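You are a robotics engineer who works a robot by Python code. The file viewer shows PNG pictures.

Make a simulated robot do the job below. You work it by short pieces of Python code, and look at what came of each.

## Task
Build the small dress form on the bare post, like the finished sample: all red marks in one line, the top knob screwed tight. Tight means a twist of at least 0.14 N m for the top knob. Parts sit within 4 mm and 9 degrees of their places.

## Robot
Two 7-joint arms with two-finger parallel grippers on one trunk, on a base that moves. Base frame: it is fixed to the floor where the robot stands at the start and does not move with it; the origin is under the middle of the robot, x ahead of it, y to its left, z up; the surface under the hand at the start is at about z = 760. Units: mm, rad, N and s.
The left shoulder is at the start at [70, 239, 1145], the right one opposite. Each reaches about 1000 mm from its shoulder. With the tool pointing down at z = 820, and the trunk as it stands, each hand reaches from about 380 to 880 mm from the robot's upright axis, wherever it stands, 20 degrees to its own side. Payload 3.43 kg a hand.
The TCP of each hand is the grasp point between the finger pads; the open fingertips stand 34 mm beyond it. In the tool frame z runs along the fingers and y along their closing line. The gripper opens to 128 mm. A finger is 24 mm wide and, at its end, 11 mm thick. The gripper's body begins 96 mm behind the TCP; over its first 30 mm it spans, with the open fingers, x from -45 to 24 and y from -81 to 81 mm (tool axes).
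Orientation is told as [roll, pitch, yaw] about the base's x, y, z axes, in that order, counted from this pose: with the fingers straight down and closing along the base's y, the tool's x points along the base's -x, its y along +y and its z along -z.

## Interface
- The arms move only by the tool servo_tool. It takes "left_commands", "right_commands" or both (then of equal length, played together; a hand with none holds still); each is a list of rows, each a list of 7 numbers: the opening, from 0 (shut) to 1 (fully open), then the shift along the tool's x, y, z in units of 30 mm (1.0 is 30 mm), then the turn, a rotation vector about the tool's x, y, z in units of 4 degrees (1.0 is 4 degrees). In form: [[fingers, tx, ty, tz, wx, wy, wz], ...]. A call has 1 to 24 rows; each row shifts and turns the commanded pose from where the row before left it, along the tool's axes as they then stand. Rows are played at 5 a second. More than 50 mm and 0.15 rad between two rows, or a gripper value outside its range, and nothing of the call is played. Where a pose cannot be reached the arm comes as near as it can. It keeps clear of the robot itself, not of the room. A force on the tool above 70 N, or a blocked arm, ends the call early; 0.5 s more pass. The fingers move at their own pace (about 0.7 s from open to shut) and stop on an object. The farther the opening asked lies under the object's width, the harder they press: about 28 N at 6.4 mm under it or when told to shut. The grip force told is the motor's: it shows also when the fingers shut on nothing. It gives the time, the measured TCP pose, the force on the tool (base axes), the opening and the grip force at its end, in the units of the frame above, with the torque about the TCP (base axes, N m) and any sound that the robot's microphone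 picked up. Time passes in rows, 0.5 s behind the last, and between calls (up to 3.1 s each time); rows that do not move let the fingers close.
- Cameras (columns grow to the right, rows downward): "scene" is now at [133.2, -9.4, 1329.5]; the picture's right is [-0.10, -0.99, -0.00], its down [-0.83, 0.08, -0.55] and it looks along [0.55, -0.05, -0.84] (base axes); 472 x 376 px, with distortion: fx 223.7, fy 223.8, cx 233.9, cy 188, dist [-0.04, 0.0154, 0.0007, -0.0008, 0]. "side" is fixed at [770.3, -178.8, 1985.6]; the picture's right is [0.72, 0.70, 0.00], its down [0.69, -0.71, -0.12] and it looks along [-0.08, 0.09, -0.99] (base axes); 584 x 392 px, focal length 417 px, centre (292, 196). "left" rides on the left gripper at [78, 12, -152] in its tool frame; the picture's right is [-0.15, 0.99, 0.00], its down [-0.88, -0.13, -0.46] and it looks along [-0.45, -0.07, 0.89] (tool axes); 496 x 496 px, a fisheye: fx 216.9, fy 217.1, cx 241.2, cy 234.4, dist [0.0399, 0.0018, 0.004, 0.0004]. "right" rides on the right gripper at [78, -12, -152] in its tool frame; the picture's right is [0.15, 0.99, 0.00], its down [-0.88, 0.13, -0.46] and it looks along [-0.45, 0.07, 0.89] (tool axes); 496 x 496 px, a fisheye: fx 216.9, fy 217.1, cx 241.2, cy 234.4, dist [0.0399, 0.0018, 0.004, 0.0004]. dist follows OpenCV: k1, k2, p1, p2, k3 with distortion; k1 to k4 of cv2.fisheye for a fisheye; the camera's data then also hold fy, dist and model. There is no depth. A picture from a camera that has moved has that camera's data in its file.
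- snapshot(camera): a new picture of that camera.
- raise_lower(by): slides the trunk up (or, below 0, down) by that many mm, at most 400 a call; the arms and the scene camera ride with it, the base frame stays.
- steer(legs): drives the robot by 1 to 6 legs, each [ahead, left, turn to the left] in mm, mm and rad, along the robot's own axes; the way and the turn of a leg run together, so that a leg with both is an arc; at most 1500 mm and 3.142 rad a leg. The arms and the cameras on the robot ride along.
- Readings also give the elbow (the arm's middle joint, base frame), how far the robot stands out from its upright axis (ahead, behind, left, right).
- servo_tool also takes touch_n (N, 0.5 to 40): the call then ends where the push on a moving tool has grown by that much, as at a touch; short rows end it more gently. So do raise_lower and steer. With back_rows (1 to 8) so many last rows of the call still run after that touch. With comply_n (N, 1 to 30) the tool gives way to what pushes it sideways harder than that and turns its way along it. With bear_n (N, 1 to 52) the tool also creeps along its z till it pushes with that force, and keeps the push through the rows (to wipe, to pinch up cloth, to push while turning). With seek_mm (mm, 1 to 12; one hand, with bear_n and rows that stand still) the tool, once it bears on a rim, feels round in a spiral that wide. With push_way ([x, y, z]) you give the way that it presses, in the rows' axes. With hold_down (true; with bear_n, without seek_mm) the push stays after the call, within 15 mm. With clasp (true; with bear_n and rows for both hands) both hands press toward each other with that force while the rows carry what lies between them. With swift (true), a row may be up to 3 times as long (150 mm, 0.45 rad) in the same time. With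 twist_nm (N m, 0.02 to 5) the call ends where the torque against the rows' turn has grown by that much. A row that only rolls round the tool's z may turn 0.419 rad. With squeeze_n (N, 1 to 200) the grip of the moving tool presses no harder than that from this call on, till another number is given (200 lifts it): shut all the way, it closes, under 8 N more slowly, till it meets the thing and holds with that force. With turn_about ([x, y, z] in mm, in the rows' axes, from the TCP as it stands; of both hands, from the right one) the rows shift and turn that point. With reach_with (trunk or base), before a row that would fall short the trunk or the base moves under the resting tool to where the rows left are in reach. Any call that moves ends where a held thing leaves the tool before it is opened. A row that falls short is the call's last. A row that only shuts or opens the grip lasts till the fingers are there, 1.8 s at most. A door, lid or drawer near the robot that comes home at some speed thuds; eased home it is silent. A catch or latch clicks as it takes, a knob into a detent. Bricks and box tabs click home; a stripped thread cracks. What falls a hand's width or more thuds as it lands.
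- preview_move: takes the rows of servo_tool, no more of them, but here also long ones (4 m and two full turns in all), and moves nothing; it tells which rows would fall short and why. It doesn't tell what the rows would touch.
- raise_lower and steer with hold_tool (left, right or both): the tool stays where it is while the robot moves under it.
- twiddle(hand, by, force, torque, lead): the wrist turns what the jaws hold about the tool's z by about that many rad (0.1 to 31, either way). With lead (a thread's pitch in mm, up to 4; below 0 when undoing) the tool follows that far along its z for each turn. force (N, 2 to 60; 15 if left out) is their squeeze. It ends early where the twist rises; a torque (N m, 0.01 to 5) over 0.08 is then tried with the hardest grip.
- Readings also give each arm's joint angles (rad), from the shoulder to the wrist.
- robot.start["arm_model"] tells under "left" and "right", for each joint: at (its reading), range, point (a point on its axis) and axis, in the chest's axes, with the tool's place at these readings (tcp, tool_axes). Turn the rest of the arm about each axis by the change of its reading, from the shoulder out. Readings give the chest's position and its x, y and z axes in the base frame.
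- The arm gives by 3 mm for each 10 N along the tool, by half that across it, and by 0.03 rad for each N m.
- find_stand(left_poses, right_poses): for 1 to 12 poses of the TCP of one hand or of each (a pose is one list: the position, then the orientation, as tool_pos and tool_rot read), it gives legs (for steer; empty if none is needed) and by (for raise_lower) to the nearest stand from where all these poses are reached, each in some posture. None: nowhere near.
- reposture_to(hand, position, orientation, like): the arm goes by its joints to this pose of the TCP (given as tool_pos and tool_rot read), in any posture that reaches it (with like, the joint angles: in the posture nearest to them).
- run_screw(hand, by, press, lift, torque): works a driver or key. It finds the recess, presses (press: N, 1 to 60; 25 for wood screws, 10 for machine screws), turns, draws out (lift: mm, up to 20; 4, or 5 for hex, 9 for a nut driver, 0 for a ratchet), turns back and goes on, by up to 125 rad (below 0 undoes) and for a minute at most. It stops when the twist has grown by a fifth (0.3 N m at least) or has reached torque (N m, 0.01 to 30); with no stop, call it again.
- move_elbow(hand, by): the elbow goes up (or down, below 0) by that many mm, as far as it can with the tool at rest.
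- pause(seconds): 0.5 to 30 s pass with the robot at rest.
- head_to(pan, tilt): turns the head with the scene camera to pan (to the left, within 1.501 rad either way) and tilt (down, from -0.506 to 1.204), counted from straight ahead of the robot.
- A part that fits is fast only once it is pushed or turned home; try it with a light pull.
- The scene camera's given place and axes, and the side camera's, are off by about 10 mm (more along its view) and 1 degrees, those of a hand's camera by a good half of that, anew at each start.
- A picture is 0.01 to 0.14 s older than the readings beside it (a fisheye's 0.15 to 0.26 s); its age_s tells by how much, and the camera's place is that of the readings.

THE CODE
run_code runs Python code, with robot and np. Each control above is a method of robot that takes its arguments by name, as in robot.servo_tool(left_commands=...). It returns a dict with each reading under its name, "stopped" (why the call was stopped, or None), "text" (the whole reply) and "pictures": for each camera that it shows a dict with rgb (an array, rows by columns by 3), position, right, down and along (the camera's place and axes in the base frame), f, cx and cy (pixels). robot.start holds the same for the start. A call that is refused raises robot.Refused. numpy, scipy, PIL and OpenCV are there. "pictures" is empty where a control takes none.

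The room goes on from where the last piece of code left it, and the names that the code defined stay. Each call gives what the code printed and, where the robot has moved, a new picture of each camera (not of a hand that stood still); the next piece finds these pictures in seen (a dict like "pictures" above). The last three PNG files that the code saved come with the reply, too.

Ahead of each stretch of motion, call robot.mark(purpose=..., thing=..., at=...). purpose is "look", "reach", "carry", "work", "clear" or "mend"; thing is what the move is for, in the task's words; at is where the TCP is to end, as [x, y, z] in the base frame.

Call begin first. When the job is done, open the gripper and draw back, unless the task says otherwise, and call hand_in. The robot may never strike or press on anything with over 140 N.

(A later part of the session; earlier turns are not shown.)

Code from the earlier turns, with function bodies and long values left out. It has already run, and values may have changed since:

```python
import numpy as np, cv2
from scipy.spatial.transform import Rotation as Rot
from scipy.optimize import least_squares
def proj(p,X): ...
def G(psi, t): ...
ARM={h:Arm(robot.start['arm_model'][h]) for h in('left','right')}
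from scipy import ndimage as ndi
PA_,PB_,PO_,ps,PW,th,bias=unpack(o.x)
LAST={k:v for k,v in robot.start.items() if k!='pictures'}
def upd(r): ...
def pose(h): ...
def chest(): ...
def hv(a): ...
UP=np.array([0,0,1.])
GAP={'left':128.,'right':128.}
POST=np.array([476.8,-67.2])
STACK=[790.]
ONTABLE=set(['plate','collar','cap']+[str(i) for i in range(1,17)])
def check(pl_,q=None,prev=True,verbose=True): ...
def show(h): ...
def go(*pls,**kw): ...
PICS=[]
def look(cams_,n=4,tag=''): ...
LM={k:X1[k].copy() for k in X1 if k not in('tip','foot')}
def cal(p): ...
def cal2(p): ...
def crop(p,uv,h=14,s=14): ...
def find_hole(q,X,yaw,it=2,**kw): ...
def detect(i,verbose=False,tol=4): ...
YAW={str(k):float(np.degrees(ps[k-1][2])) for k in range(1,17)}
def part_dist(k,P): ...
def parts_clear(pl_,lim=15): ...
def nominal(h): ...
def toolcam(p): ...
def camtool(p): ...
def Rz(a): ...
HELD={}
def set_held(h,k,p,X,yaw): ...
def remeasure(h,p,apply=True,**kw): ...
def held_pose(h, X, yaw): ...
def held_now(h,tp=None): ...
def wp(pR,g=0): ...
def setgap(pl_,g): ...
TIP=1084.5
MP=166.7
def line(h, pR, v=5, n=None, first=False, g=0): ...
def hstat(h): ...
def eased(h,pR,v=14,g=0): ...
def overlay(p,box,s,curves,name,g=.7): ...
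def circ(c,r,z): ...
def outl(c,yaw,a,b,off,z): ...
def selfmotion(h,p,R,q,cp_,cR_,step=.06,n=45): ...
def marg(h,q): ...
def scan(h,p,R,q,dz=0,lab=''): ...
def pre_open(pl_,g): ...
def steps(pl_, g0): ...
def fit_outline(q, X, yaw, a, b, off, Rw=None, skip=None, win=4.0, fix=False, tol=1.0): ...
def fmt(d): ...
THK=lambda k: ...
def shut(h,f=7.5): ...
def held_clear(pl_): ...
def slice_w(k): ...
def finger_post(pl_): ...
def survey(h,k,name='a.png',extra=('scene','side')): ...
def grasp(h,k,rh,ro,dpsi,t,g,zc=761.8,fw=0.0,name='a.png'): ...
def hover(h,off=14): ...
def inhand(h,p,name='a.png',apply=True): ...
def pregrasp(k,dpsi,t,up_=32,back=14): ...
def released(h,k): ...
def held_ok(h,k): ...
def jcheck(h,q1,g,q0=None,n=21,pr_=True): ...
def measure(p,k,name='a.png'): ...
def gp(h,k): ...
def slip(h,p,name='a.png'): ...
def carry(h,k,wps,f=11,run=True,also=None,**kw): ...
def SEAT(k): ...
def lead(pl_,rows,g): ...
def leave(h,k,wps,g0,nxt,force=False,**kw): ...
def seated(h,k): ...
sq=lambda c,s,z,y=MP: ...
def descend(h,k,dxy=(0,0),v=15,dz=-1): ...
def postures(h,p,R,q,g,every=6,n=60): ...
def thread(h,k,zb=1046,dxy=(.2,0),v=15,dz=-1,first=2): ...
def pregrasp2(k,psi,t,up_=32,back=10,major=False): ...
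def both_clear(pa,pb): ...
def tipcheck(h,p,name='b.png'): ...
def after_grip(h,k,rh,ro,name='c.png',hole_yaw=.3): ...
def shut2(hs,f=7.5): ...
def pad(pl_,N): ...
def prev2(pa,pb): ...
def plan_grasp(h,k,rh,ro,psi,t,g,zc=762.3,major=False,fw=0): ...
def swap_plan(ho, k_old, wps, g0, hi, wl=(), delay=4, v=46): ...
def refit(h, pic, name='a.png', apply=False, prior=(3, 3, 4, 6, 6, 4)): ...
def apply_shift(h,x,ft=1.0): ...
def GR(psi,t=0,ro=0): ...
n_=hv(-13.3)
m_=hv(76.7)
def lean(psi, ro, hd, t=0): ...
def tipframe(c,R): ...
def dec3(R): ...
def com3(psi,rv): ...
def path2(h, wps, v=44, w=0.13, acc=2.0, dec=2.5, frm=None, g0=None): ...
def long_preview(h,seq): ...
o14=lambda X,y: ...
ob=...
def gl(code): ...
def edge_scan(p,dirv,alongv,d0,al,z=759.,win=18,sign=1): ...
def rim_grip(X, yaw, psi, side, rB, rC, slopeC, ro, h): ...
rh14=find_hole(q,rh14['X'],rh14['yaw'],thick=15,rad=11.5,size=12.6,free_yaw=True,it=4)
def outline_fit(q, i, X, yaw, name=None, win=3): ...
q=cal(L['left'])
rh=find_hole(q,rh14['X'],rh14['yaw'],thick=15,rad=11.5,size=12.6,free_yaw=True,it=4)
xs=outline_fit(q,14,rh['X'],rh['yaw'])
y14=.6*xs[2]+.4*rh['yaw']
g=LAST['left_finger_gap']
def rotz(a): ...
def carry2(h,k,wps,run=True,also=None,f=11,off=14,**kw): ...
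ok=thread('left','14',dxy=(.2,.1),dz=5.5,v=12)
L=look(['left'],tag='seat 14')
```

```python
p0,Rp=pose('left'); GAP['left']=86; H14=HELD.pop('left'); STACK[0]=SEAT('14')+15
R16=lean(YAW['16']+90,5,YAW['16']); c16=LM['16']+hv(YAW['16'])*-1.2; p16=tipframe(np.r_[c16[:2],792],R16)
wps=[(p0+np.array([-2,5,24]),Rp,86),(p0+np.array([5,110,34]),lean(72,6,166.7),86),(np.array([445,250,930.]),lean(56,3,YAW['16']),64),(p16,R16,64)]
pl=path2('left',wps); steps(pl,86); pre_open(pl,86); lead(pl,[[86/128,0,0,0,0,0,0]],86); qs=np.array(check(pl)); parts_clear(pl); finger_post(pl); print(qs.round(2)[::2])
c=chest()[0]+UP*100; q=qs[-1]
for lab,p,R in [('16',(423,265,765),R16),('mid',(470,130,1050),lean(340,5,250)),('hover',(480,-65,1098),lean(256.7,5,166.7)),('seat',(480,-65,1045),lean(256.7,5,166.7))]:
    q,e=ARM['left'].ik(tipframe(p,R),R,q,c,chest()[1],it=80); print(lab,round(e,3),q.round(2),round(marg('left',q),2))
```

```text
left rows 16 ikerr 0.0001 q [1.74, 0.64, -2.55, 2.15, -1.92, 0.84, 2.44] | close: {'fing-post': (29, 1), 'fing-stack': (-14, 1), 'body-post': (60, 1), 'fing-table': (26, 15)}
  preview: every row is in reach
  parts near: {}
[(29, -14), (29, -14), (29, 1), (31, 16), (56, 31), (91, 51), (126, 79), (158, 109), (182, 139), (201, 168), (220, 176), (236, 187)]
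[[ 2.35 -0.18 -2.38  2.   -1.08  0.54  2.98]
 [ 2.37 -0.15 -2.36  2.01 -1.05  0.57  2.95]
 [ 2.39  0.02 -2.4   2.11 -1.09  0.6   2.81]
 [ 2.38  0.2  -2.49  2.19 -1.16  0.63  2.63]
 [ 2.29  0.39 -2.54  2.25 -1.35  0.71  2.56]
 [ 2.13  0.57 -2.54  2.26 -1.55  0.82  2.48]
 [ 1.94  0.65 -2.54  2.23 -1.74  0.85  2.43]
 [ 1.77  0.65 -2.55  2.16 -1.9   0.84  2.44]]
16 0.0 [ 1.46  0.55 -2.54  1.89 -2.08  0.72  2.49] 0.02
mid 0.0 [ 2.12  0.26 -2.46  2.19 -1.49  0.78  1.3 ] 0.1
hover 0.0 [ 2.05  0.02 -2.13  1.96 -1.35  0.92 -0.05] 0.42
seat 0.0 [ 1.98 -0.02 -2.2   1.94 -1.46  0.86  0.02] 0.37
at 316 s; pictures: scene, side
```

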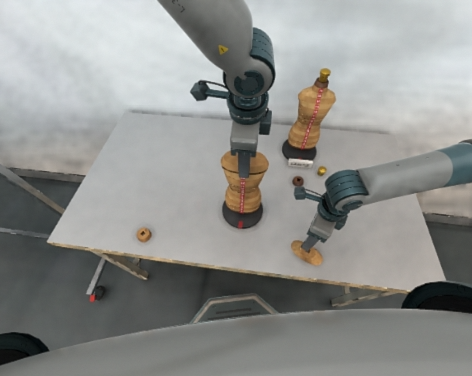

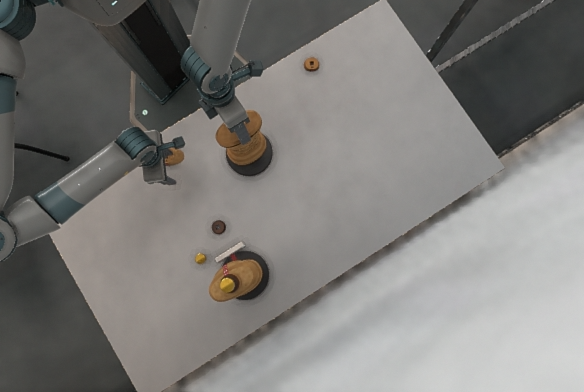

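```python
robot.mark(purpose='reach',thing='slice 16',at=[float(v) for v in p16])
r=go(pl); print(r['text'].split('\n')[-6:])
L=look(['left','scene','side'],n=6,tag='pre 16'); q=cal(L['left'])
rh16=find_hole(q,LM['16'],YAW['16'],thick=15,rad=11.5,size=12.6,free_yaw=True,it=4); print(fmt(rh16),LM['16'])
uv=proj(q,rh16['X'])[0].astype(int); overlay(q,(uv[0]-60,uv[1]-50,uv[0]+60,uv[1]+50),7,ob(16,rh16['X'],rh16['yaw']),'a.png')
q=cal(L['scene']); uv=proj(q,np.r_[POST,900])[0].astype(int)
overlay(q,(uv[0]-45,uv[1]-55,uv[0]+45,uv[1]+45),10,[(outl(POST,MP,PA_[14],PB_[14],PO_[14],SEAT('14')+15),(255,0,0)),(circ(POST,3,TIP),(0,0,255))],'b.png')
```

```text
left t 320.8 stop None tcp [426.4 267.1 826.3] psi,t,roll 50.57 -0.06 -5.21 corner [423.9 269.  792.4] 
   F [-0.1, 0.2, 0.7] M [0.0, 0.03, -0.03] gap 64.5 grip 0.1 q [1.51, 0.83, -2.18, 2.16, -1.94, 1.13, 2.31] elbow [374.1, 535.9, 1238.6] chest [4.9, -0.9, 1276.1]
   text: ["left joints allow a turn about the tool's z of: [5.411, -0.698]"]
   off aim [1.8 3.  0.4] [ 0.18  0.13 -0.03]
['trunk travel left (down, up): [-758.0, 182.0]', 'robot x, y, heading: [1.6, -3.7, 0.002]', 'stands out: [520.0, 299.0, 619.0, 654.0]', 'chest position: [4.9, -0.9, 1276.1]', 'chest axes: [[1.0, 0.0, -0.0034], [0.0, 1.0, 0.0001], [0.0034, -0.0001, 1.0]]', 'head pan, tilt: [-0.101, 0.988]']
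{'X': [423.41, 262.92, 773.24], 'yaw': -41.62, 'size': 12.6, 'sig': 0.65, 'rel': 0.08, 'n': 406} [423.21753699 265.17445499 773.24181906]
at 321 s; pictures: scene, left, side, a.png, b.png
```

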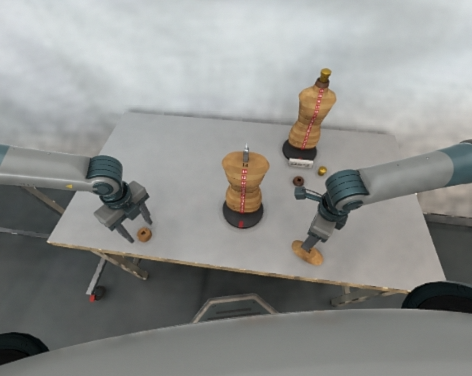

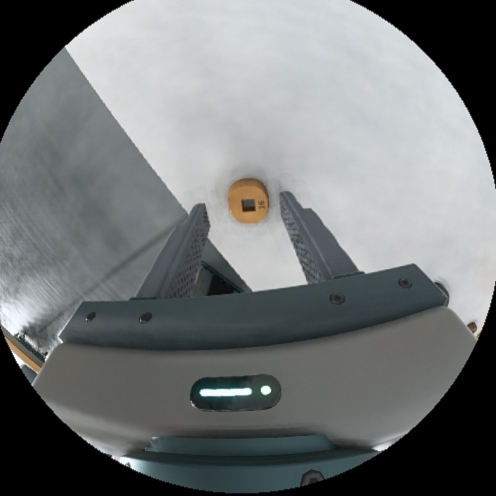

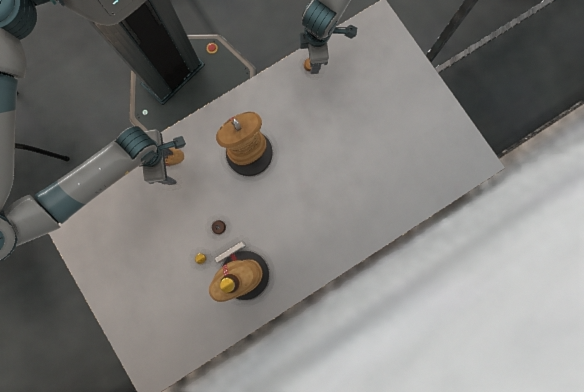

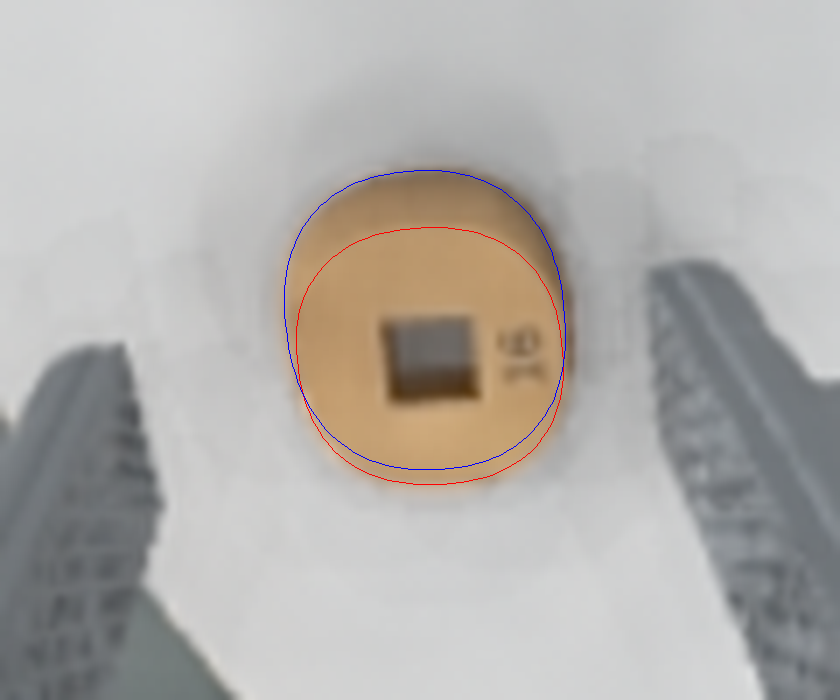

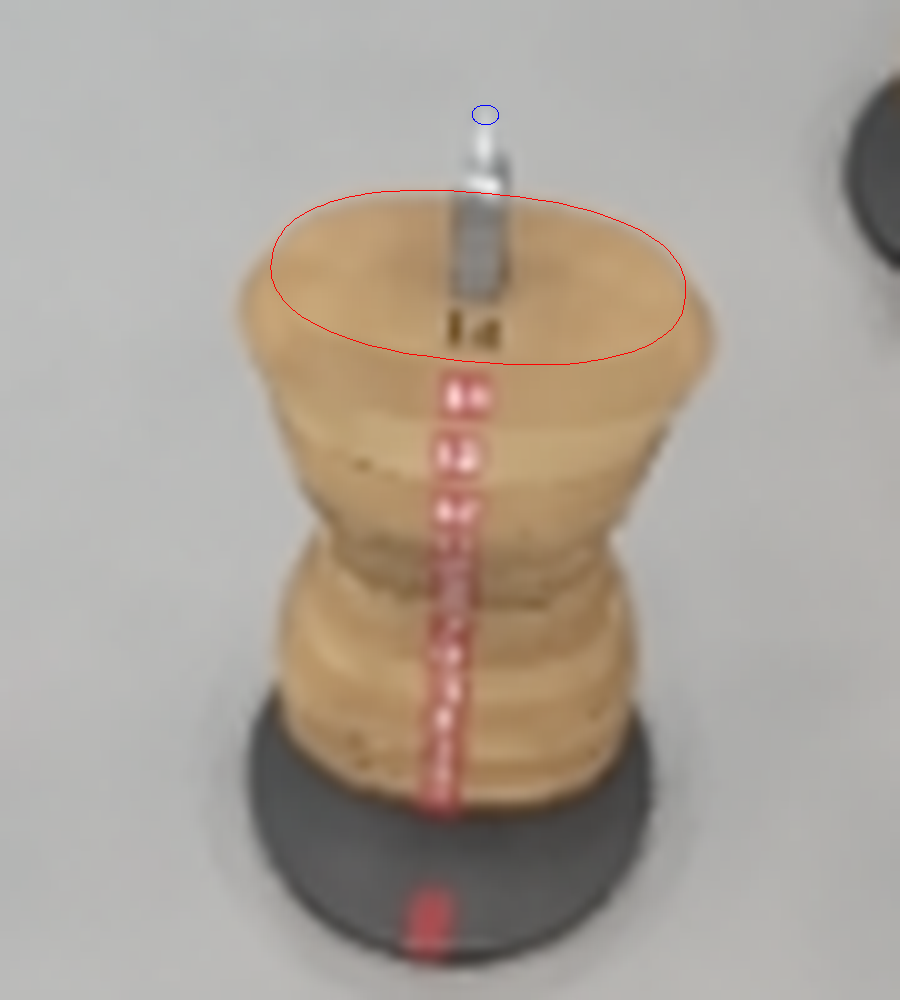

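```python
robot.mark(purpose='reach',thing='slice 15',at=[float(v) for v in pose('right')[0]])
r=upd(robot.raise_lower(by=100,hold_tool='both')); print(r['stopped']); show('left'); show('right')
L=look(['left','right','scene','side'],n=6,tag='pre 15b'); q=cal(L['right'])
xs=outline_fit(q,15,LM['15'],YAW['15']); print(camtool(L['right'])[0].round(1))
uv=proj(q,LM['15'])[0].astype(int); overlay(q,(uv[0]-80,uv[1]-70,uv[0]+80,uv[1]+70),6,ob(15,np.r_[xs[:2],773.3],xs[2]),'a.png')
for tg_ in ('grip 13','pre 13'):
    p=[p for p in PICS if p['tag']==tg_ and p['cam']=='right'][-1]; print(tg_); outline_fit(cal(p),15,LM['15'],YAW['15'])
```

```text
None
left t 322.9 stop None tcp [425.3 267.7 826.6] psi,t,roll 50.57 0.0 -5.32 corner [422.9 269.7 792.7] 
   F [0.1, 0.8, 0.3] M [0.05, 0.03, 0.02] gap 64.5 grip 0.0 q [1.31, 0.75, -2.2, 1.96, -2.08, 1.01, 2.31] elbow [384.1, 513.5, 1275.3] chest [5.1, -0.9, 1377.6]
right t 322.9 stop None tcp [ 353.3 -260.3  820.5] psi,t,roll 52.8 -0.29 -0.06 corner [ 353.  -260.7  786.5] 
   F [-0.4, -0.8, 1.1] M [0.03, 0.01, 0.0] gap 76.2 grip 0.0 q [1.08, 0.89, -2.04, 2.16, 0.76, -1.12, -2.51] elbow [322.7, -555.6, 1226.2] chest [5.1, -0.9, 1377.6]
  silhouette [ 311.99 -246.48  -42.07] bias px 0.24 n 99 med 0.23
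[ 353.  -259.1  819.7]
grip 13
  silhouette [ 313.29 -246.84  -41.85] bias px 0.13 n 117 med 0.16
pre 13
  silhouette [ 316.3  -245.13  -42.71] bias px 0.2 n 117 med 0.16
at 323 s; pictures: scene, side, a.png
```

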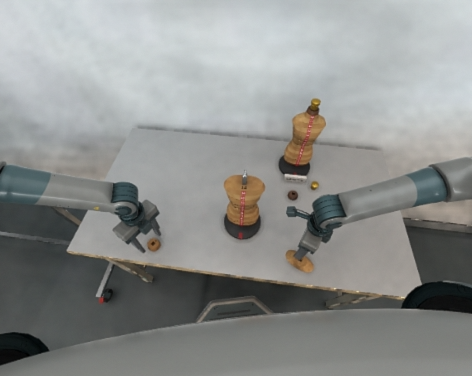

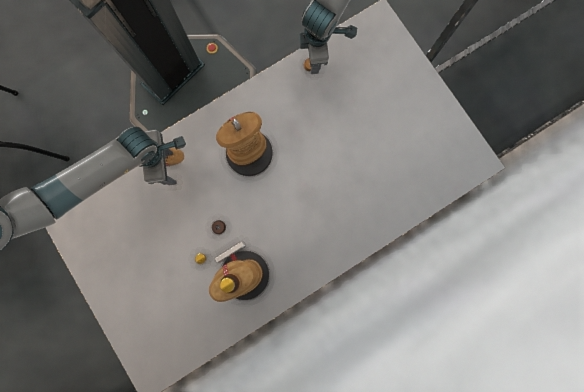

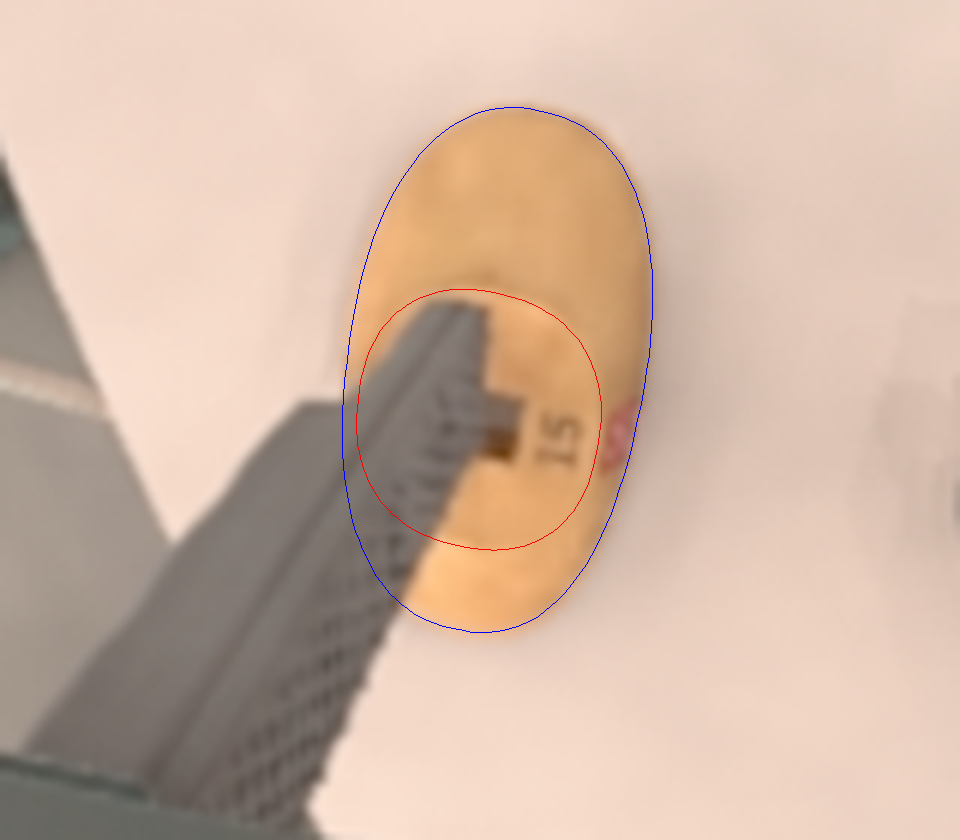

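```python
X15=np.r_[xs[:2],773.3]; y15=xs[2]
dr=pose('right')[0]-camtool(L['right'])[0]; cen=X15+hv(y15)*-2.1+dr*.6; cen[2]=765.2
GAP['right']=76.2; pr=setgap(path2('right',[(np.r_[cen[:2]+(4,-1.5),816],G(y15+91,0),76.2),(cen+UP*34,G(y15+90,0),76.2)],v=16),76.2); check(pr,prev=False); parts_clear(pr)
q=cal(L['left']); rh16=find_hole(q,LM['16'],YAW['16'],thick=15,rad=11.5,size=12.6,free_yaw=True,it=4); print(fmt(rh16)); outline_fit(q,16,rh16['X'],rh16['yaw'])
y16=(rh16['yaw']+YAW['16'])/2; R16=lean(y16+90,5,y16); dl=pose('left')[0]-camtool(L['left'])[0]; c16=rh16['X']+hv(y16)*-1.1+dl*.6; c16[2]=764
GAP['left']=64.5; pl=setgap(path2('left',[(tipframe(c16,R16),R16,64.5)],v=10),64.5); check(pl,prev=False); parts_clear(pl)
print(len(pr['rows']),len(pl['rows']))
if prev2(pr,pl):
    robot.mark(purpose='reach',thing='slices 15 and 16',at=[float(v) for v in cen+UP*34])
    r=go(pr,pl)
    L=look(['left','right'],n=6,tag='down 15 16')
    q=cal(L['right']); rh15=find_hole(q,X15,y15,thick=15,rad=11.5,size=12.6,free_yaw=True,it=4); print(fmt(rh15)); outline_fit(q,15,rh15['X'],y15); c_,Rc=camtool(L['right']); print(((rh15['X']-c_)@Rc).round(1))
    q=cal(L['left']); rh16=find_hole(q,rh16['X'],y16,thick=15,rad=11.5,size=12.6,free_yaw=True,it=4); print(fmt(rh16)); c_,Rc=camtool(L['left']); print(((rh16['X']-c_)@Rc).round(1))
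    seq=[(tipframe(p,R),R) for p,R in [(n_*298.5+m_*-153+UP*765,G(436.7,0)),(n_*298.5+m_*-153+UP*762,lean(436.7,16,166.7)),((330,-215,900),lean(420,16,150)),((400,-210,1050),lean(340,16,70)),((470,-130,1100),lean(275,16,5)),((480,-65,1098),lean(256.7,16,346.7)),((480,-65,1030),lean(256.7,16,346.7))]]
    print(long_preview('right',seq))
```

```text
right rows 6 ikerr 0.0001 q [0.96, 0.86, -2.03, 2.18, 0.64, -1.16, -2.34] | close: {'fing-table': (3, 5)}
  parts near: {'15': (np.float64(11.9), 2)}
{'X': [422.37, 263.9, 773.24], 'yaw': -42.08, 'size': 12.6, 'sig': 0.64, 'rel': 0.08, 'n': 405}
  silhouette [422.47 263.59 -42.65] bias px 0.43 n 122 med 0.12
left rows 5 ikerr 0.0 q [1.26, 0.71, -2.21, 1.9, -2.11, 0.98, 2.3] | close: {'fing-table': (-2, 4)}
  parts near: {'16': (np.float64(11.4), 2)}
6 5
  preview both: every row is in reach
right t 324.5 stop None tcp [ 309.8 -244.5  799.9] psi,t,roll 48.16 -0.06 -0.23 corner [ 309.6 -244.5  765.9] 
   F [0.3, 0.4, 0.2] M [0.02, 0.0, 0.02] gap 76.2 grip 0.0 q [0.96, 0.86, -2.03, 2.19, 0.63, -1.16, -2.34] elbow [307.2, -544.7, 1191.4] chest [3.6, -0.7, 1376.5]
   text: ["left joints allow a turn about the tool's z of: [5.411, -0.873]", "right joints allow a turn about the tool's z of: [6.283, -1.047]"]
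   off aim [-0.8  1.3  0.7] [0.2  0.13 0.23]
left t 324.5 stop None tcp [424.2 262.4 797.6] psi,t,roll 49.26 -0.06 -4.92 corner [421.9 264.2 763.7] 
   F [0.7, 1.3, 2.8] M [-0.01, -0.08, 0.05] gap 64.4 grip 0.0 q [1.22, 0.74, -2.15, 1.9, -2.12, 1.01, 2.28] elbow [381.7, 504.4, 1246.0] chest [3.6, -0.7, 1376.5]
   text: ["left joints allow a turn about the tool's z of: [5.411, -0.873]", "right joints allow a turn about the tool's z of: [6.283, -1.047]"]
   off aim [ 1.  -0.4 -0.3] [-0.   -0.09 -0.01]
{'X': [309.53, -244.65, 773.3], 'yaw': -41.59, 'size': 12.6, 'sig': 0.81, 'rel': 0.1, 'n': 481}
  silhouette [ 309.84 -245.35  -41.99] bias px -0.06 n 120 med 0.2
[ 1.   1.3 25.7]
{'X': [422.18, 265.26, 773.24], 'yaw': -42.52, 'size': 12.6, 'sig': 0.64, 'rel': 0.09, 'n': 533}
[-0.2 -0.2 24.2]
right hand would fall short: row 3, 4 (row 3: joint 4 at its end (1 is at the shoulder); short by 38.0 mm and 0.07 rad; another posture of the arm reaches the last pose; with reach_with the robot looks for a place from which the rows are in reach)
at 325 s; pictures: scene, right, left, side
```

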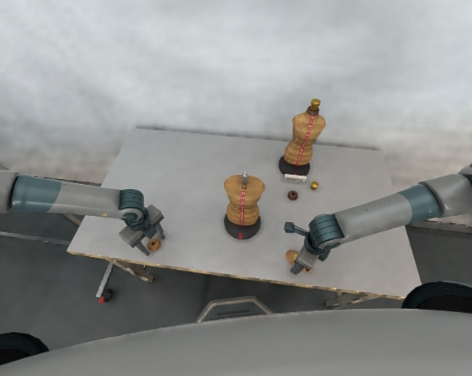

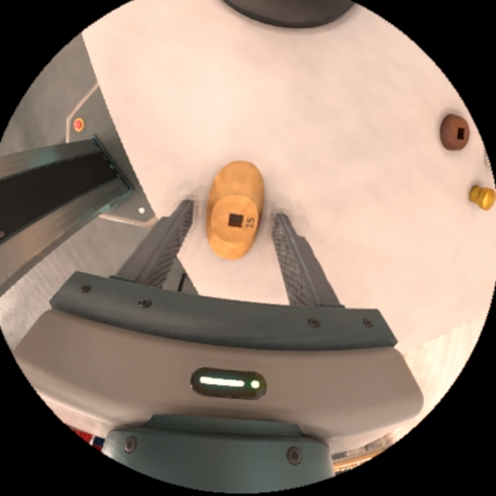

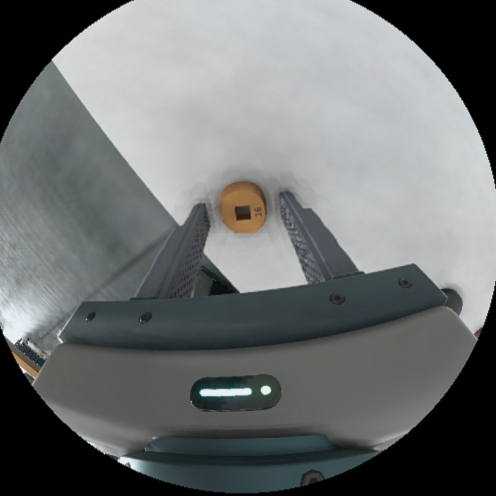

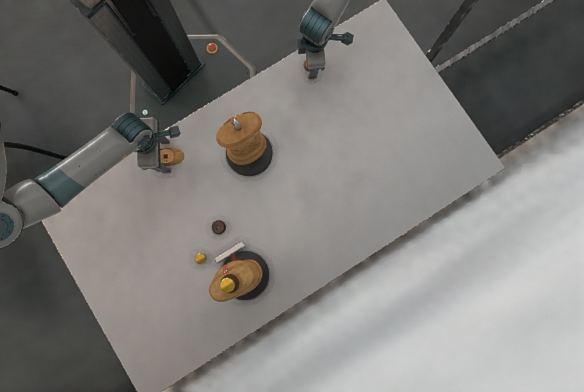

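```python
tg=n_*298+m_*-153+UP*799.3
robot.mark(purpose='carry',thing='slice 15',at=[float(v) for v in tg])
shut2(['right','left'],5); ONTABLE.discard('15'); ONTABLE.discard('16')
g=LAST['right_finger_gap']
if 42<g<56:
    pd=setgap(path2('right',[(tg,G(436.7,0),g)],v=18,w=.1,acc=2,dec=3,g0=g),0); check(pd); print(len(pd['rows']))
    r=go(pd,squeeze_n=5)
    L=look(['right','scene','side'],n=6,tag='edge 15'); q=cal(L['right']); c_,Rc=camtool(L['right'])
    rh15=find_hole(q,np.r_[c_[:2]+n_[:2]*1.5,773.3],-13.3,thick=15,rad=11.5,size=12.6,free_yaw=True,it=4); print(fmt(rh15),'n',round(rh15['X']@n_,1),'tcp n',round(c_@n_,1)); xs=outline_fit(q,15,rh15['X'],rh15['yaw'])
    overlay(q,(140,125,330,295),5,ob(15,rh15['X'],xs[2])+[(np.array([m_*a+n_*283.3+UP*759 for a in np.arange(-260,-20,10)]),(0,160,0))],'a.png')
    print(edge_scan(L['right'],n_,m_,283,np.arange(-105,-30,15),sign=-1))
```

```text
right t 327.7 stop None tcp [ 310.7 -245.9  801. ] psi,t,roll 48.11 -0.23 -0.34 corner [ 310.3 -246.1  767. ] 
   F [0.6, -0.3, 2.2] M [0.04, 0.0, -0.01] gap 48.8 grip 5.7 q [0.96, 0.86, -2.03, 2.19, 0.64, -1.16, -2.34] elbow [309.8, -544.9, 1195.6] chest [3.6, -0.7, 1376.5]
   text: ["left joints allow a turn about the tool's z of: [5.411, -0.873]", "right joints allow a turn about the tool's z of: [6.283, -1.047]"]
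left t 327.7 stop None tcp [424.2 262.3 797.3] psi,t,roll 49.29 0.17 -5.26 corner [422.  264.6 763.4] 
   F [0.3, -0.7, 0.1] M [0.02, 0.0, 0.03] gap 40.8 grip 6.8 q [1.22, 0.74, -2.15, 1.9, -2.12, 1.01, 2.27] elbow [381.7, 504.4, 1246.0] chest [3.6, -0.7, 1376.5]
   text: ["left joints allow a turn about the tool's z of: [5.411, -0.873]", "right joints allow a turn about the tool's z of: [6.283, -1.047]"]
right rows 7 ikerr 0.0001 q [0.97, 0.76, -2.18, 2.28, 0.5, -1.22, -2.61] | close: {'fing-table': (3, 5)}
  preview: every row is in reach
7
right t 329.8 stop None tcp [ 253.4 -216.7  798.6] psi,t,roll 76.87 0.29 -0.0 corner [ 253.5 -216.2  764.6] 
   F [2.3, 0.1, 5.3] M [-0.02, -0.03, -0.02] gap 50.0 grip 5.8 q [0.97, 0.76, -2.19, 2.28, 0.49, -1.24, -2.6] elbow [331.1, -512.6, 1173.4] chest [3.8, -0.5, 1376.5]
   text: ["right joints allow a turn about the tool's z of: [6.283, -0.698]"]
   off aim [-1.4  0.8 -0.7] [-0.28  0.07  0.17]
{'X': [254.65, -218.35, 773.3], 'yaw': -12.55, 'size': 12.6, 'sig': 0.7, 'rel': 0.13, 'n': 475} n 298.0 tcp n 296.5
  silhouette [ 254.94 -218.63  -12.79] bias px 0.29 n 120 med 0.31
[[-105.    279.  ]
 [ -90.    279.25]
 [ -75.    279.25]
 [ -60.    279.5 ]
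 [ -45.    281.25]]
at 330 s; pictures: scene, right, left, side, a.png
```

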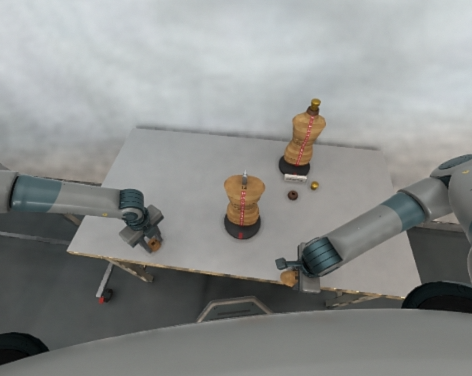

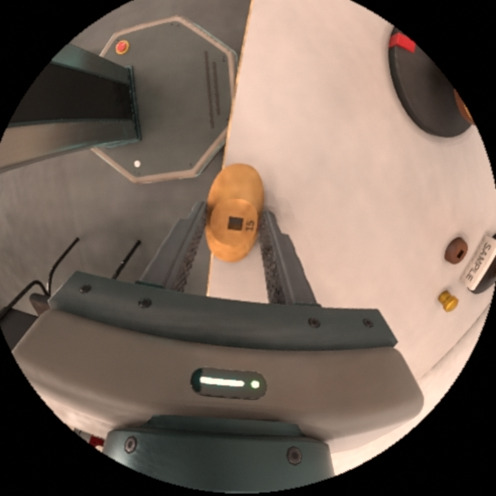

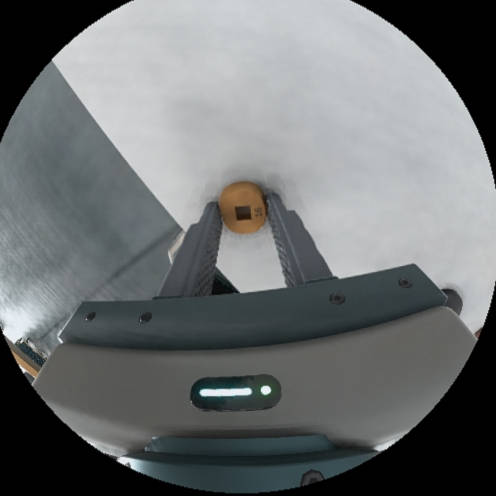

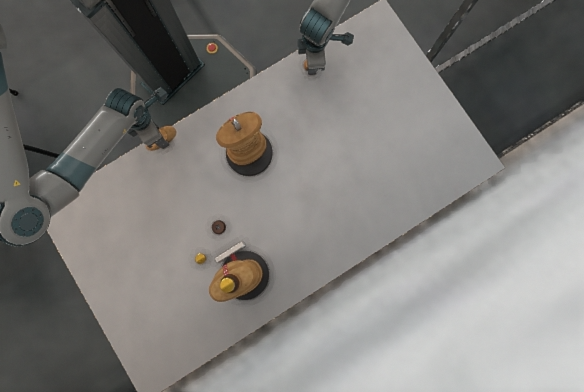

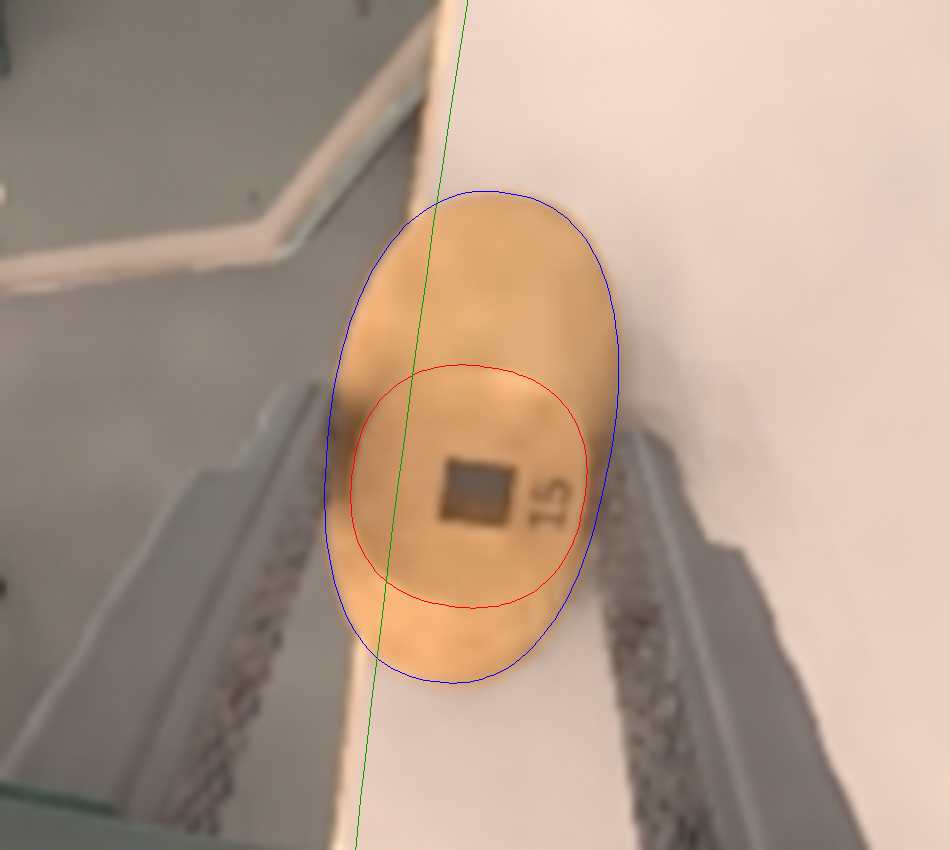

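```python
dlt=pose('right')[0]-c_; print(dlt.round(1))
Xg=np.r_[(rh15['X'][:2]+xs[:2])/2,774.6]; y15=-12.7
pG,RG,gG=rim_grip(Xg,y15,y15+90,-1,29.3,24.8,.36,17,10); pG=pG+dlt*np.array([.7,.7,0]); print(pG.round(1))
GAP['right']=66; pl=setgap(path2('right',[(pG,RG,66)],v=8,w=.09,g0=66),66); pre_open(pl,66); qs=np.array(check(pl)); print(len(pl['rows']),qs[-1].round(2))
def tips(p,R,g,d):
    s_=np.sign(R[:,1]@d); a=p+R[:,2]*34+R[:,1]*s_*g/2; b=p+R[:,2]*34-R[:,1]*s_*g/2; return [round(v,1) for v in(a@d,a[2],b@d,b[2])]
for (p,R) in pl['poses']: print('mark tip n,z, back tip n,z',tips(p,R,66,n_))
if robot.preview_move(right_commands=pl['rows'])['text']=='every row is in reach':
    robot.mark(purpose='reach',thing='slice 15',at=[float(v) for v in pG])
    r=go(pl,squeeze_n=7.5)
    L=look(['right'],n=6,tag='pre rim 15'); q=cal(L['right']); c_,Rc=camtool(L['right'])
    rh15=find_hole(q,rh15['X'],y15,thick=15,rad=11.5,size=12.6,free_yaw=True,it=4); print(fmt(rh15),round(rh15['X']@n_,1),c_.round(1)); xs=outline_fit(q,15,rh15['X'],rh15['yaw'])
    overlay(q,(140,125,330,295),5,ob(15,rh15['X'],xs[2]),'a.png')
    print('shut:',tips(*pose('right'),gG,n_),tips(c_,Rc,gG,n_))
```

```text
[-0.1 -0.4  0.3]
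  depth under the rim 5.2 gap 51.2
[ 241.8 -215.8  794.6]
right rows 7 ikerr 0.0 q [0.81, 0.7, -2.24, 2.32, 0.07, -1.54, -2.44] | close: {'fing-table': (-13, 6)}
  preview: every row is in reach
7 [ 0.81  0.7  -2.24  2.32  0.07 -1.54 -2.44]
mark tip n,z, back tip n,z [np.float64(329.5), np.float64(764.6), np.float64(263.5), np.float64(764.6)]
mark tip n,z, back tip n,z [np.float64(329.3), np.float64(765.2), np.float64(263.3), np.float64(763.3)]
mark tip n,z, back tip n,z [np.float64(328.9), np.float64(766.5), np.float64(263.2), np.float64(760.5)]
mark tip n,z, back tip n,z [np.float64(328.3), np.float64(768.2), np.float64(263.1), np.float64(757.6)]
mark tip n,z, back tip n,z [np.float64(327.4), np.float64(769.9), np.float64(263.2), np.float64(754.9)]
mark tip n,z, back tip n,z [np.float64(326.8), np.float64(771.2), np.float64(263.3), np.float64(753.2)]
mark tip n,z, back tip n,z [np.float64(326.5), np.float64(771.8), np.float64(263.4), np.float64(752.5)]
right t 332.3 stop None tcp [ 242.2 -215.9  793.5] psi,t,roll 77.14 -0.06 16.82 corner [ 251.9 -218.2  761. ] 
   F [-0.3, -0.1, 0.6] M [0.03, -0.01, -0.01] gap 66.7 grip 0.1 q [0.8, 0.7, -2.24, 2.32, 0.06, -1.54, -2.44] elbow [305.1, -492.3, 1123.4] chest [3.4, -0.6, 1376.5]
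   text: ["right joints allow a turn about the tool's z of: [6.283, -0.873]"]
   off aim [ 0.4 -0.1 -1.1] [ 0.04 -0.08 -0.15]
{'X': [253.26, -218.75, 773.3], 'yaw': -12.17, 'size': 12.6, 'sig': 0.8, 'rel': 0.14, 'n': 457} 296.8 [ 240.9 -215.6  793.1]
  silhouette [ 253.72 -218.91  -12.27] bias px 0.48 n 107 med 0.27
shut: [np.float64(319.8), np.float64(768.5), np.float64(270.9), np.float64(753.5)] [np.float64(318.5), np.float64(768.1), np.float64(269.5), np.float64(753.1)]
at 332 s; pictures: scene, right, side, a.png
```

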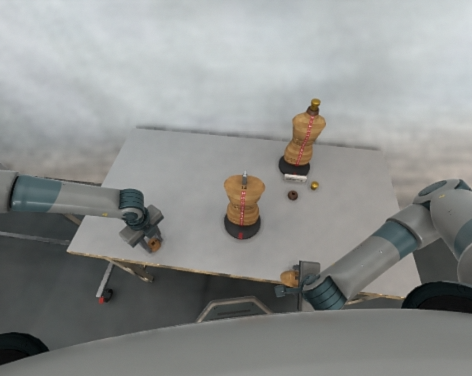

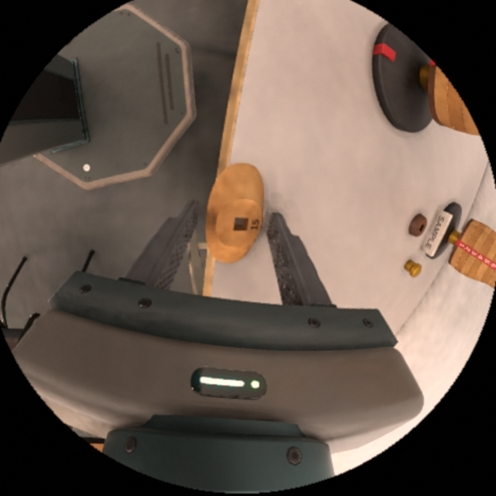

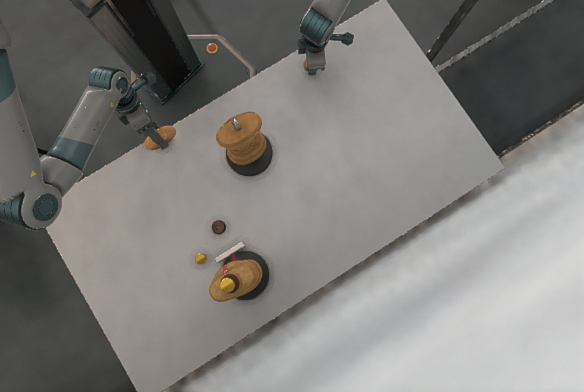

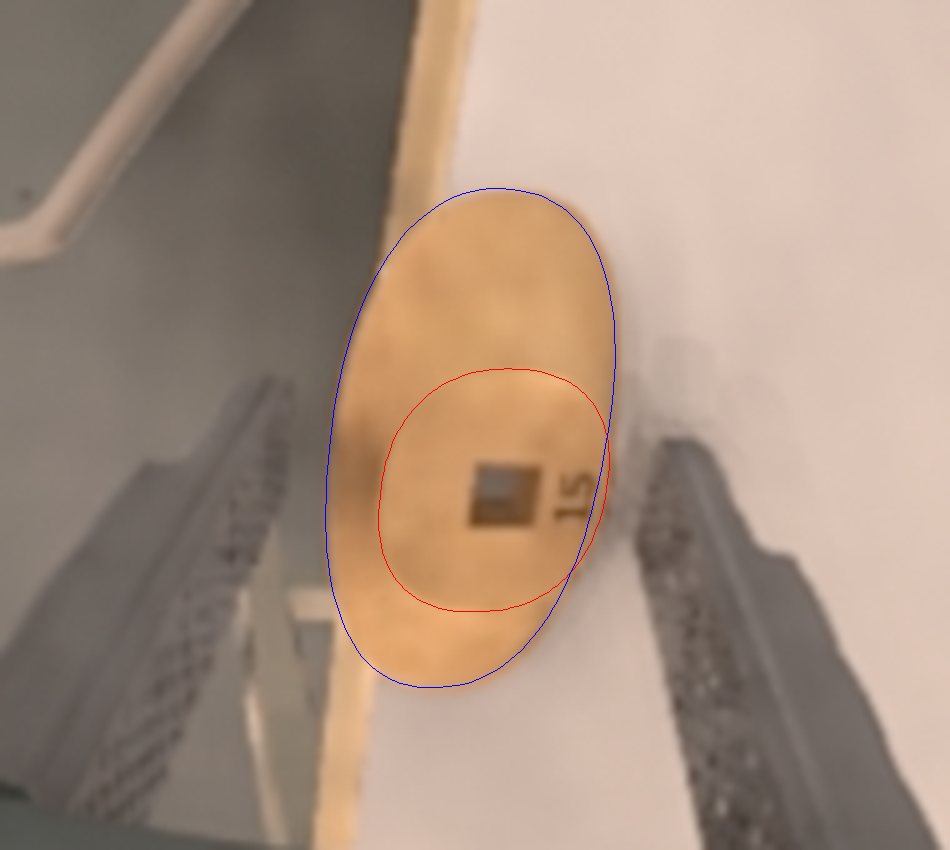

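```python
shut('right')
L=look(['right','left'],n=8,tag='grip 15'); 
for p in PICS[-2:]:
    if p['cam']=='left': p['tag']='grip 16'
q=cal(L['right']); rh=find_hole(q,rh15['X'],y15,thick=15,rad=11.5,size=12.6,free_yaw=True,it=4); print(fmt(rh)); xs=outline_fit(q,15,rh['X'],rh['yaw'])
set_held('right','15',L['right'],rh['X'],.6*xs[2]+.4*rh['yaw']); HELD['right']['ab']=(PA_[15],PB_[15],PO_[15]); print(HELD['right']['X'].round(2),dec3(hover('right')[1]))
q=cal(L['left']); rh=find_hole(q,rh16['X'],-42,thick=15,rad=11.5,size=12.6,free_yaw=True,it=4); print(fmt(rh)); xs=outline_fit(q,16,rh['X'],rh['yaw'])
set_held('left','16',L['left'],rh['X'],rh['yaw']); HELD['left']['ab']=(PA_[16],PB_[16],PO_[16]); print(HELD['left']['X'].round(2),dec3(hover('left')[1]))
g=LAST['right_finger_gap']; gl_=LAST['left_finger_gap']
if 48<g<55:
    p0,Rp=pose('right'); p1,Rl=pose('left')
    robot.mark(purpose='carry',thing='slice 15',at=[float(v) for v in held_pose('right',np.r_[POST,SEAT('15')+15],MP)[0]])
    pc=setgap(path2('right',[(p0+UP*13+n_*1,Rp,g),(p0+UP*21+n_*24,Rp,g)],v=12,g0=g),0)
    pl=setgap(path2('left',[(p1+UP*18,Rl,gl_)],v=7,g0=gl_),0); print(len(pc['rows']),len(pl['rows']))
    r=go(pc,pl,squeeze_n=10)
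    L=look(['right','left'],n=4,tag='lift 15 16'); slip('right',L['right'],name='a.png'); slip('left',L['left'],name='b.png')
```

```text
right t 334.1 stop None tcp [ 241.7 -215.9  793.5] psi,t,roll 77.08 -0.06 16.71 corner [ 251.3 -218.2  761. ] 
   F [0.8, 1.2, 2.6] M [0.01, -0.04, -0.04] gap 50.4 grip 5.2 q [0.8, 0.7, -2.24, 2.32, 0.06, -1.54, -2.44] elbow [305.1, -492.3, 1123.4] chest [3.4, -0.3, 1376.5]
   text: ["right joints allow a turn about the tool's z of: [6.283, -0.873]"]
{'X': [252.2, -218.87, 773.3], 'yaw': -11.99, 'size': 12.6, 'sig': 0.87, 'rel': 0.2, 'n': 459}
  silhouette [ 252.36 -219.    -12.14] bias px 0.43 n 111 med 0.25
[-0.66  5.89 22.46] (np.float64(-104.01353470402013), array([0.07146636, 0.2875083 ]))
{'X': [421.95, 263.61, 773.24], 'yaw': -42.34, 'size': 12.6, 'sig': 0.75, 'rel': 0.13, 'n': 528}
  silhouette [422.4  263.19 -42.47] bias px 0.54 n 122 med 0.17
[-0.45 -0.09 24.12] (np.float64(-101.67305336463433), array([-0.01794748, -0.09061727]))
5 5
right t 335.5 stop None tcp [ 266.2 -221.9  813.9] psi,t,roll 77.25 -0.06 16.66 corner [ 275.8 -224.2  781.4] 
   F [-0.3, 0.1, 0.2] M [-0.04, -0.03, -0.03] gap 49.8 grip 8.2 q [0.87, 0.73, -2.22, 2.36, 0.13, -1.53, -2.47] elbow [315.3, -504.1, 1147.5] chest [3.6, -0.6, 1376.4]
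   text: ["left joints allow a turn about the tool's z of: [5.411, -0.873]", "right joints allow a turn about the tool's z of: [6.283, -0.873]"]
   off aim [ 1.1 -0.5 -0.6] [0.01 0.06 0.17]
left t 335.5 stop None tcp [424.  262.7 815.5] psi,t,roll 49.32 -0.17 -4.92 corner [421.6 264.4 781.6] 
   F [-0.7, -0.2, -0.3] M [0.0, 0.01, 0.03] gap 41.2 grip 8.1 q [1.24, 0.76, -2.14, 1.95, -2.12, 1.04, 2.28] elbow [376.3, 512.7, 1254.1] chest [3.6, -0.6, 1376.4]
   text: ["left joints allow a turn about the tool's z of: [5.411, -0.873]", "right joints allow a turn about the tool's z of: [6.283, -0.873]"]
   off aim [-0.2  0.1  0.2] [ 0.04 -0.48  0.  ]
  slip of the digit [-0.04  0.01] match 1.0
  slip of the digit [-0.08 -0.01] match 0.98
at 336 s; pictures: scene, right, left, side, a.png, b.png
```

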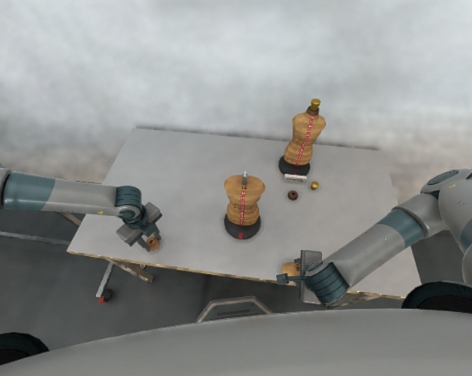

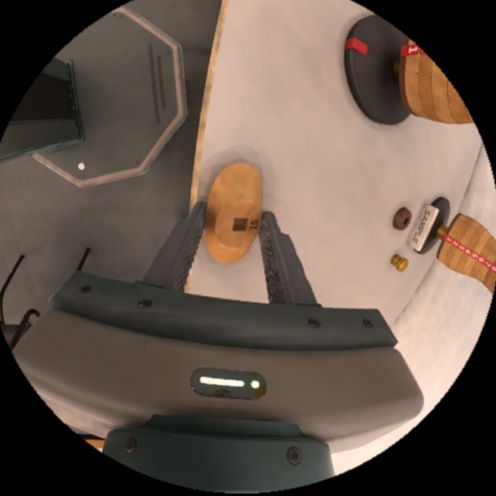

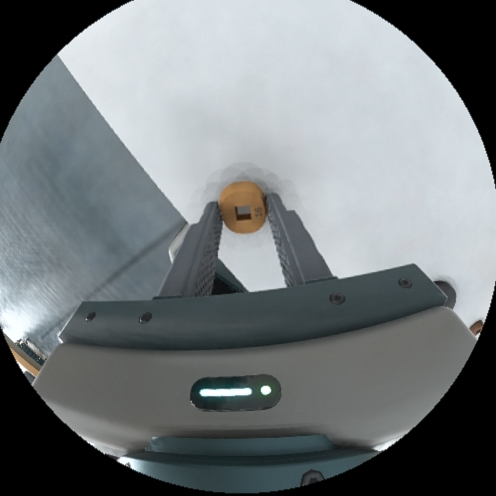

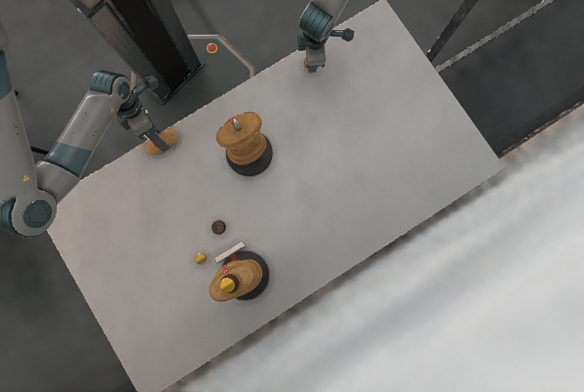

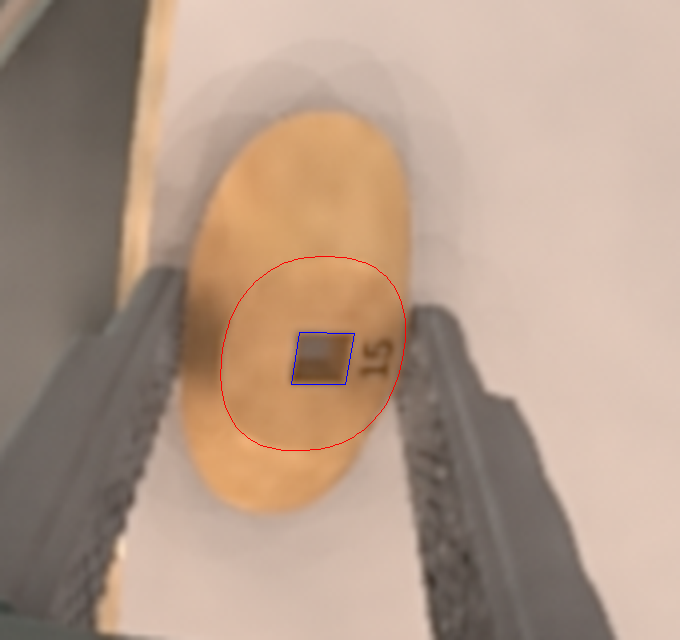

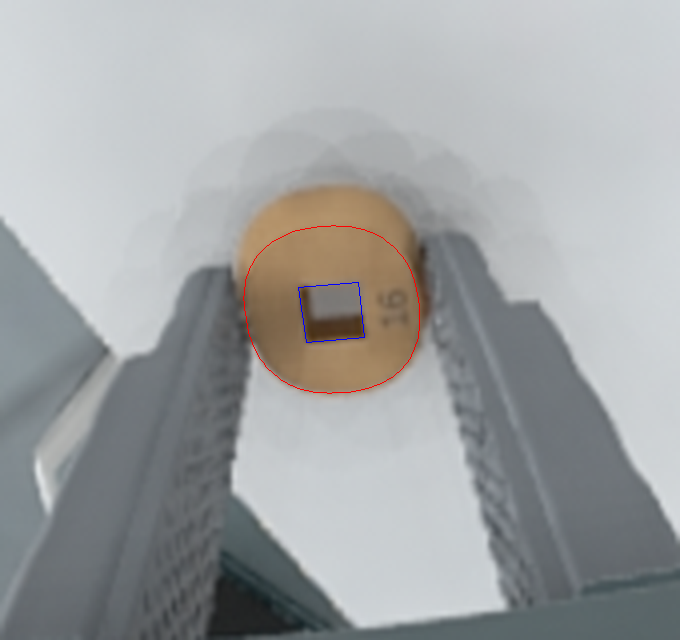

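```python
wr=[((400,-280,845),-35),((470,-295,1010),-92),((482,-205,1138),-148)]
p1,Rl=pose('left'); gl_=LAST['left_finger_gap']; GAP['left']=gl_
pw=path2('left',[(np.array([480,250,960.]),rotz(-40)@Rl,gl_),(np.array([520,210,1130.]),rotz(-100)@Rl,gl_)],v=36,w=.11,g0=gl_); ql=np.array(check(pw,prev=False)); held_clear(pw); setgap(pw,0); print(len(pw['rows']))
carry2('right','15',wr,run=False,w=.147,acc=1.5,dec=2)
g=LAST['right_finger_gap']; hov=hover('right'); Rp=pose('right')[1]
pc=path2('right',[(np.array(p,float),rotz(a)@Rp,g) for p,a in wr]+[(hov[0],hov[1],g)],g0=g,w=.147,acc=1.5,dec=2); qs=np.array(check(pc,prev=False)); print(qs.round(2)); both_clear(pc,pw); prev2(pc,pw)
print(max(np.linalg.norm(r_[4:7])*np.radians(4) for r_ in pc['rows']),max(np.linalg.norm(r_[1:4])*30 for r_ in pc['rows']))
```

```text
left rows 18 ikerr 0.0 q [1.92, 0.71, -2.07, 2.13, -1.56, 1.25, 0.48] | close: {'fing-table': (26, 0)}
  held near: {'table': (24, 0)}
18
right rows 24 ikerr 0.0 q [1.38, 0.47, -1.36, 1.87, 1.74, -1.71, 0.09] | close: {'fing-table': (10, 0), 'cam-stack': (41, 5), 'body-stack': (59, 8), 'fing-post': (24, 23)}
  held near: {'table': (18, 0), 'post': (10, 23)}
  parts near: {}
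  preview: every row is in reach | min |q6| 1.43 margin 0.1
right rows 24 ikerr 0.0 q [1.38, 0.47, -1.36, 1.87, 1.74, -1.71, 0.09] | close: {'fing-table': (10, 0), 'cam-stack': (41, 5), 'body-stack': (59, 8), 'fing-post': (24, 23)}
[[ 0.91  0.75 -2.18  2.34  0.2  -1.49 -2.45]
 [ 0.95  0.79 -2.11  2.29  0.31 -1.45 -2.41]
 [ 0.99  0.81 -2.05  2.25  0.42 -1.43 -2.37]
 [ 1.02  0.83 -1.99  2.21  0.51 -1.43 -2.32]
 [ 1.04  0.84 -1.94  2.18  0.6  -1.44 -2.25]
 [ 1.06  0.84 -1.88  2.17  0.68 -1.47 -2.18]
 [ 1.08  0.85 -1.82  2.16  0.78 -1.51 -2.1 ]
 [ 1.12  0.85 -1.76  2.15  0.88 -1.55 -2.02]
 [ 1.15  0.86 -1.71  2.15  0.99 -1.61 -1.93]
 [ 1.19  0.86 -1.66  2.14  1.08 -1.67 -1.83]
 [ 1.22  0.85 -1.61  2.12  1.17 -1.72 -1.72]
 [ 1.24  0.85 -1.57  2.11  1.25 -1.77 -1.61]
 [ 1.27  0.84 -1.53  2.1   1.32 -1.81 -1.48]
 [ 1.3   0.83 -1.49  2.08  1.41 -1.85 -1.35]
 [ 1.32  0.81 -1.45  2.06  1.49 -1.88 -1.21]
 [ 1.35  0.79 -1.42  2.04  1.57 -1.9  -1.06]
 [ 1.37  0.76 -1.39  2.02  1.64 -1.91 -0.91]
 [ 1.39  0.73 -1.37  2.    1.7  -1.9  -0.75]
 [ 1.39  0.7  -1.37  1.98  1.72 -1.88 -0.6 ]
 [ 1.39  0.66 -1.36  1.96  1.74 -1.85 -0.44]
 [ 1.39  0.61 -1.36  1.94  1.75 -1.81 -0.27]
 [ 1.39  0.55 -1.36  1.91  1.75 -1.77 -0.11]
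 [ 1.38  0.5  -1.36  1.88  1.74 -1.73  0.03]
 [ 1.38  0.47 -1.36  1.87  1.74 -1.71  0.09]]
  arms apart [348, 343, 331, 323, 322, 326, 335, 337, 337, 334, 329, 322, 316, 311, 292, 271, 255, 245, 237, 218, 194, 167, 139, 128]
  preview both: every row is in reach
0.14028146612295414 40.34983010588175
at 336 s; pictures: scene, side
```

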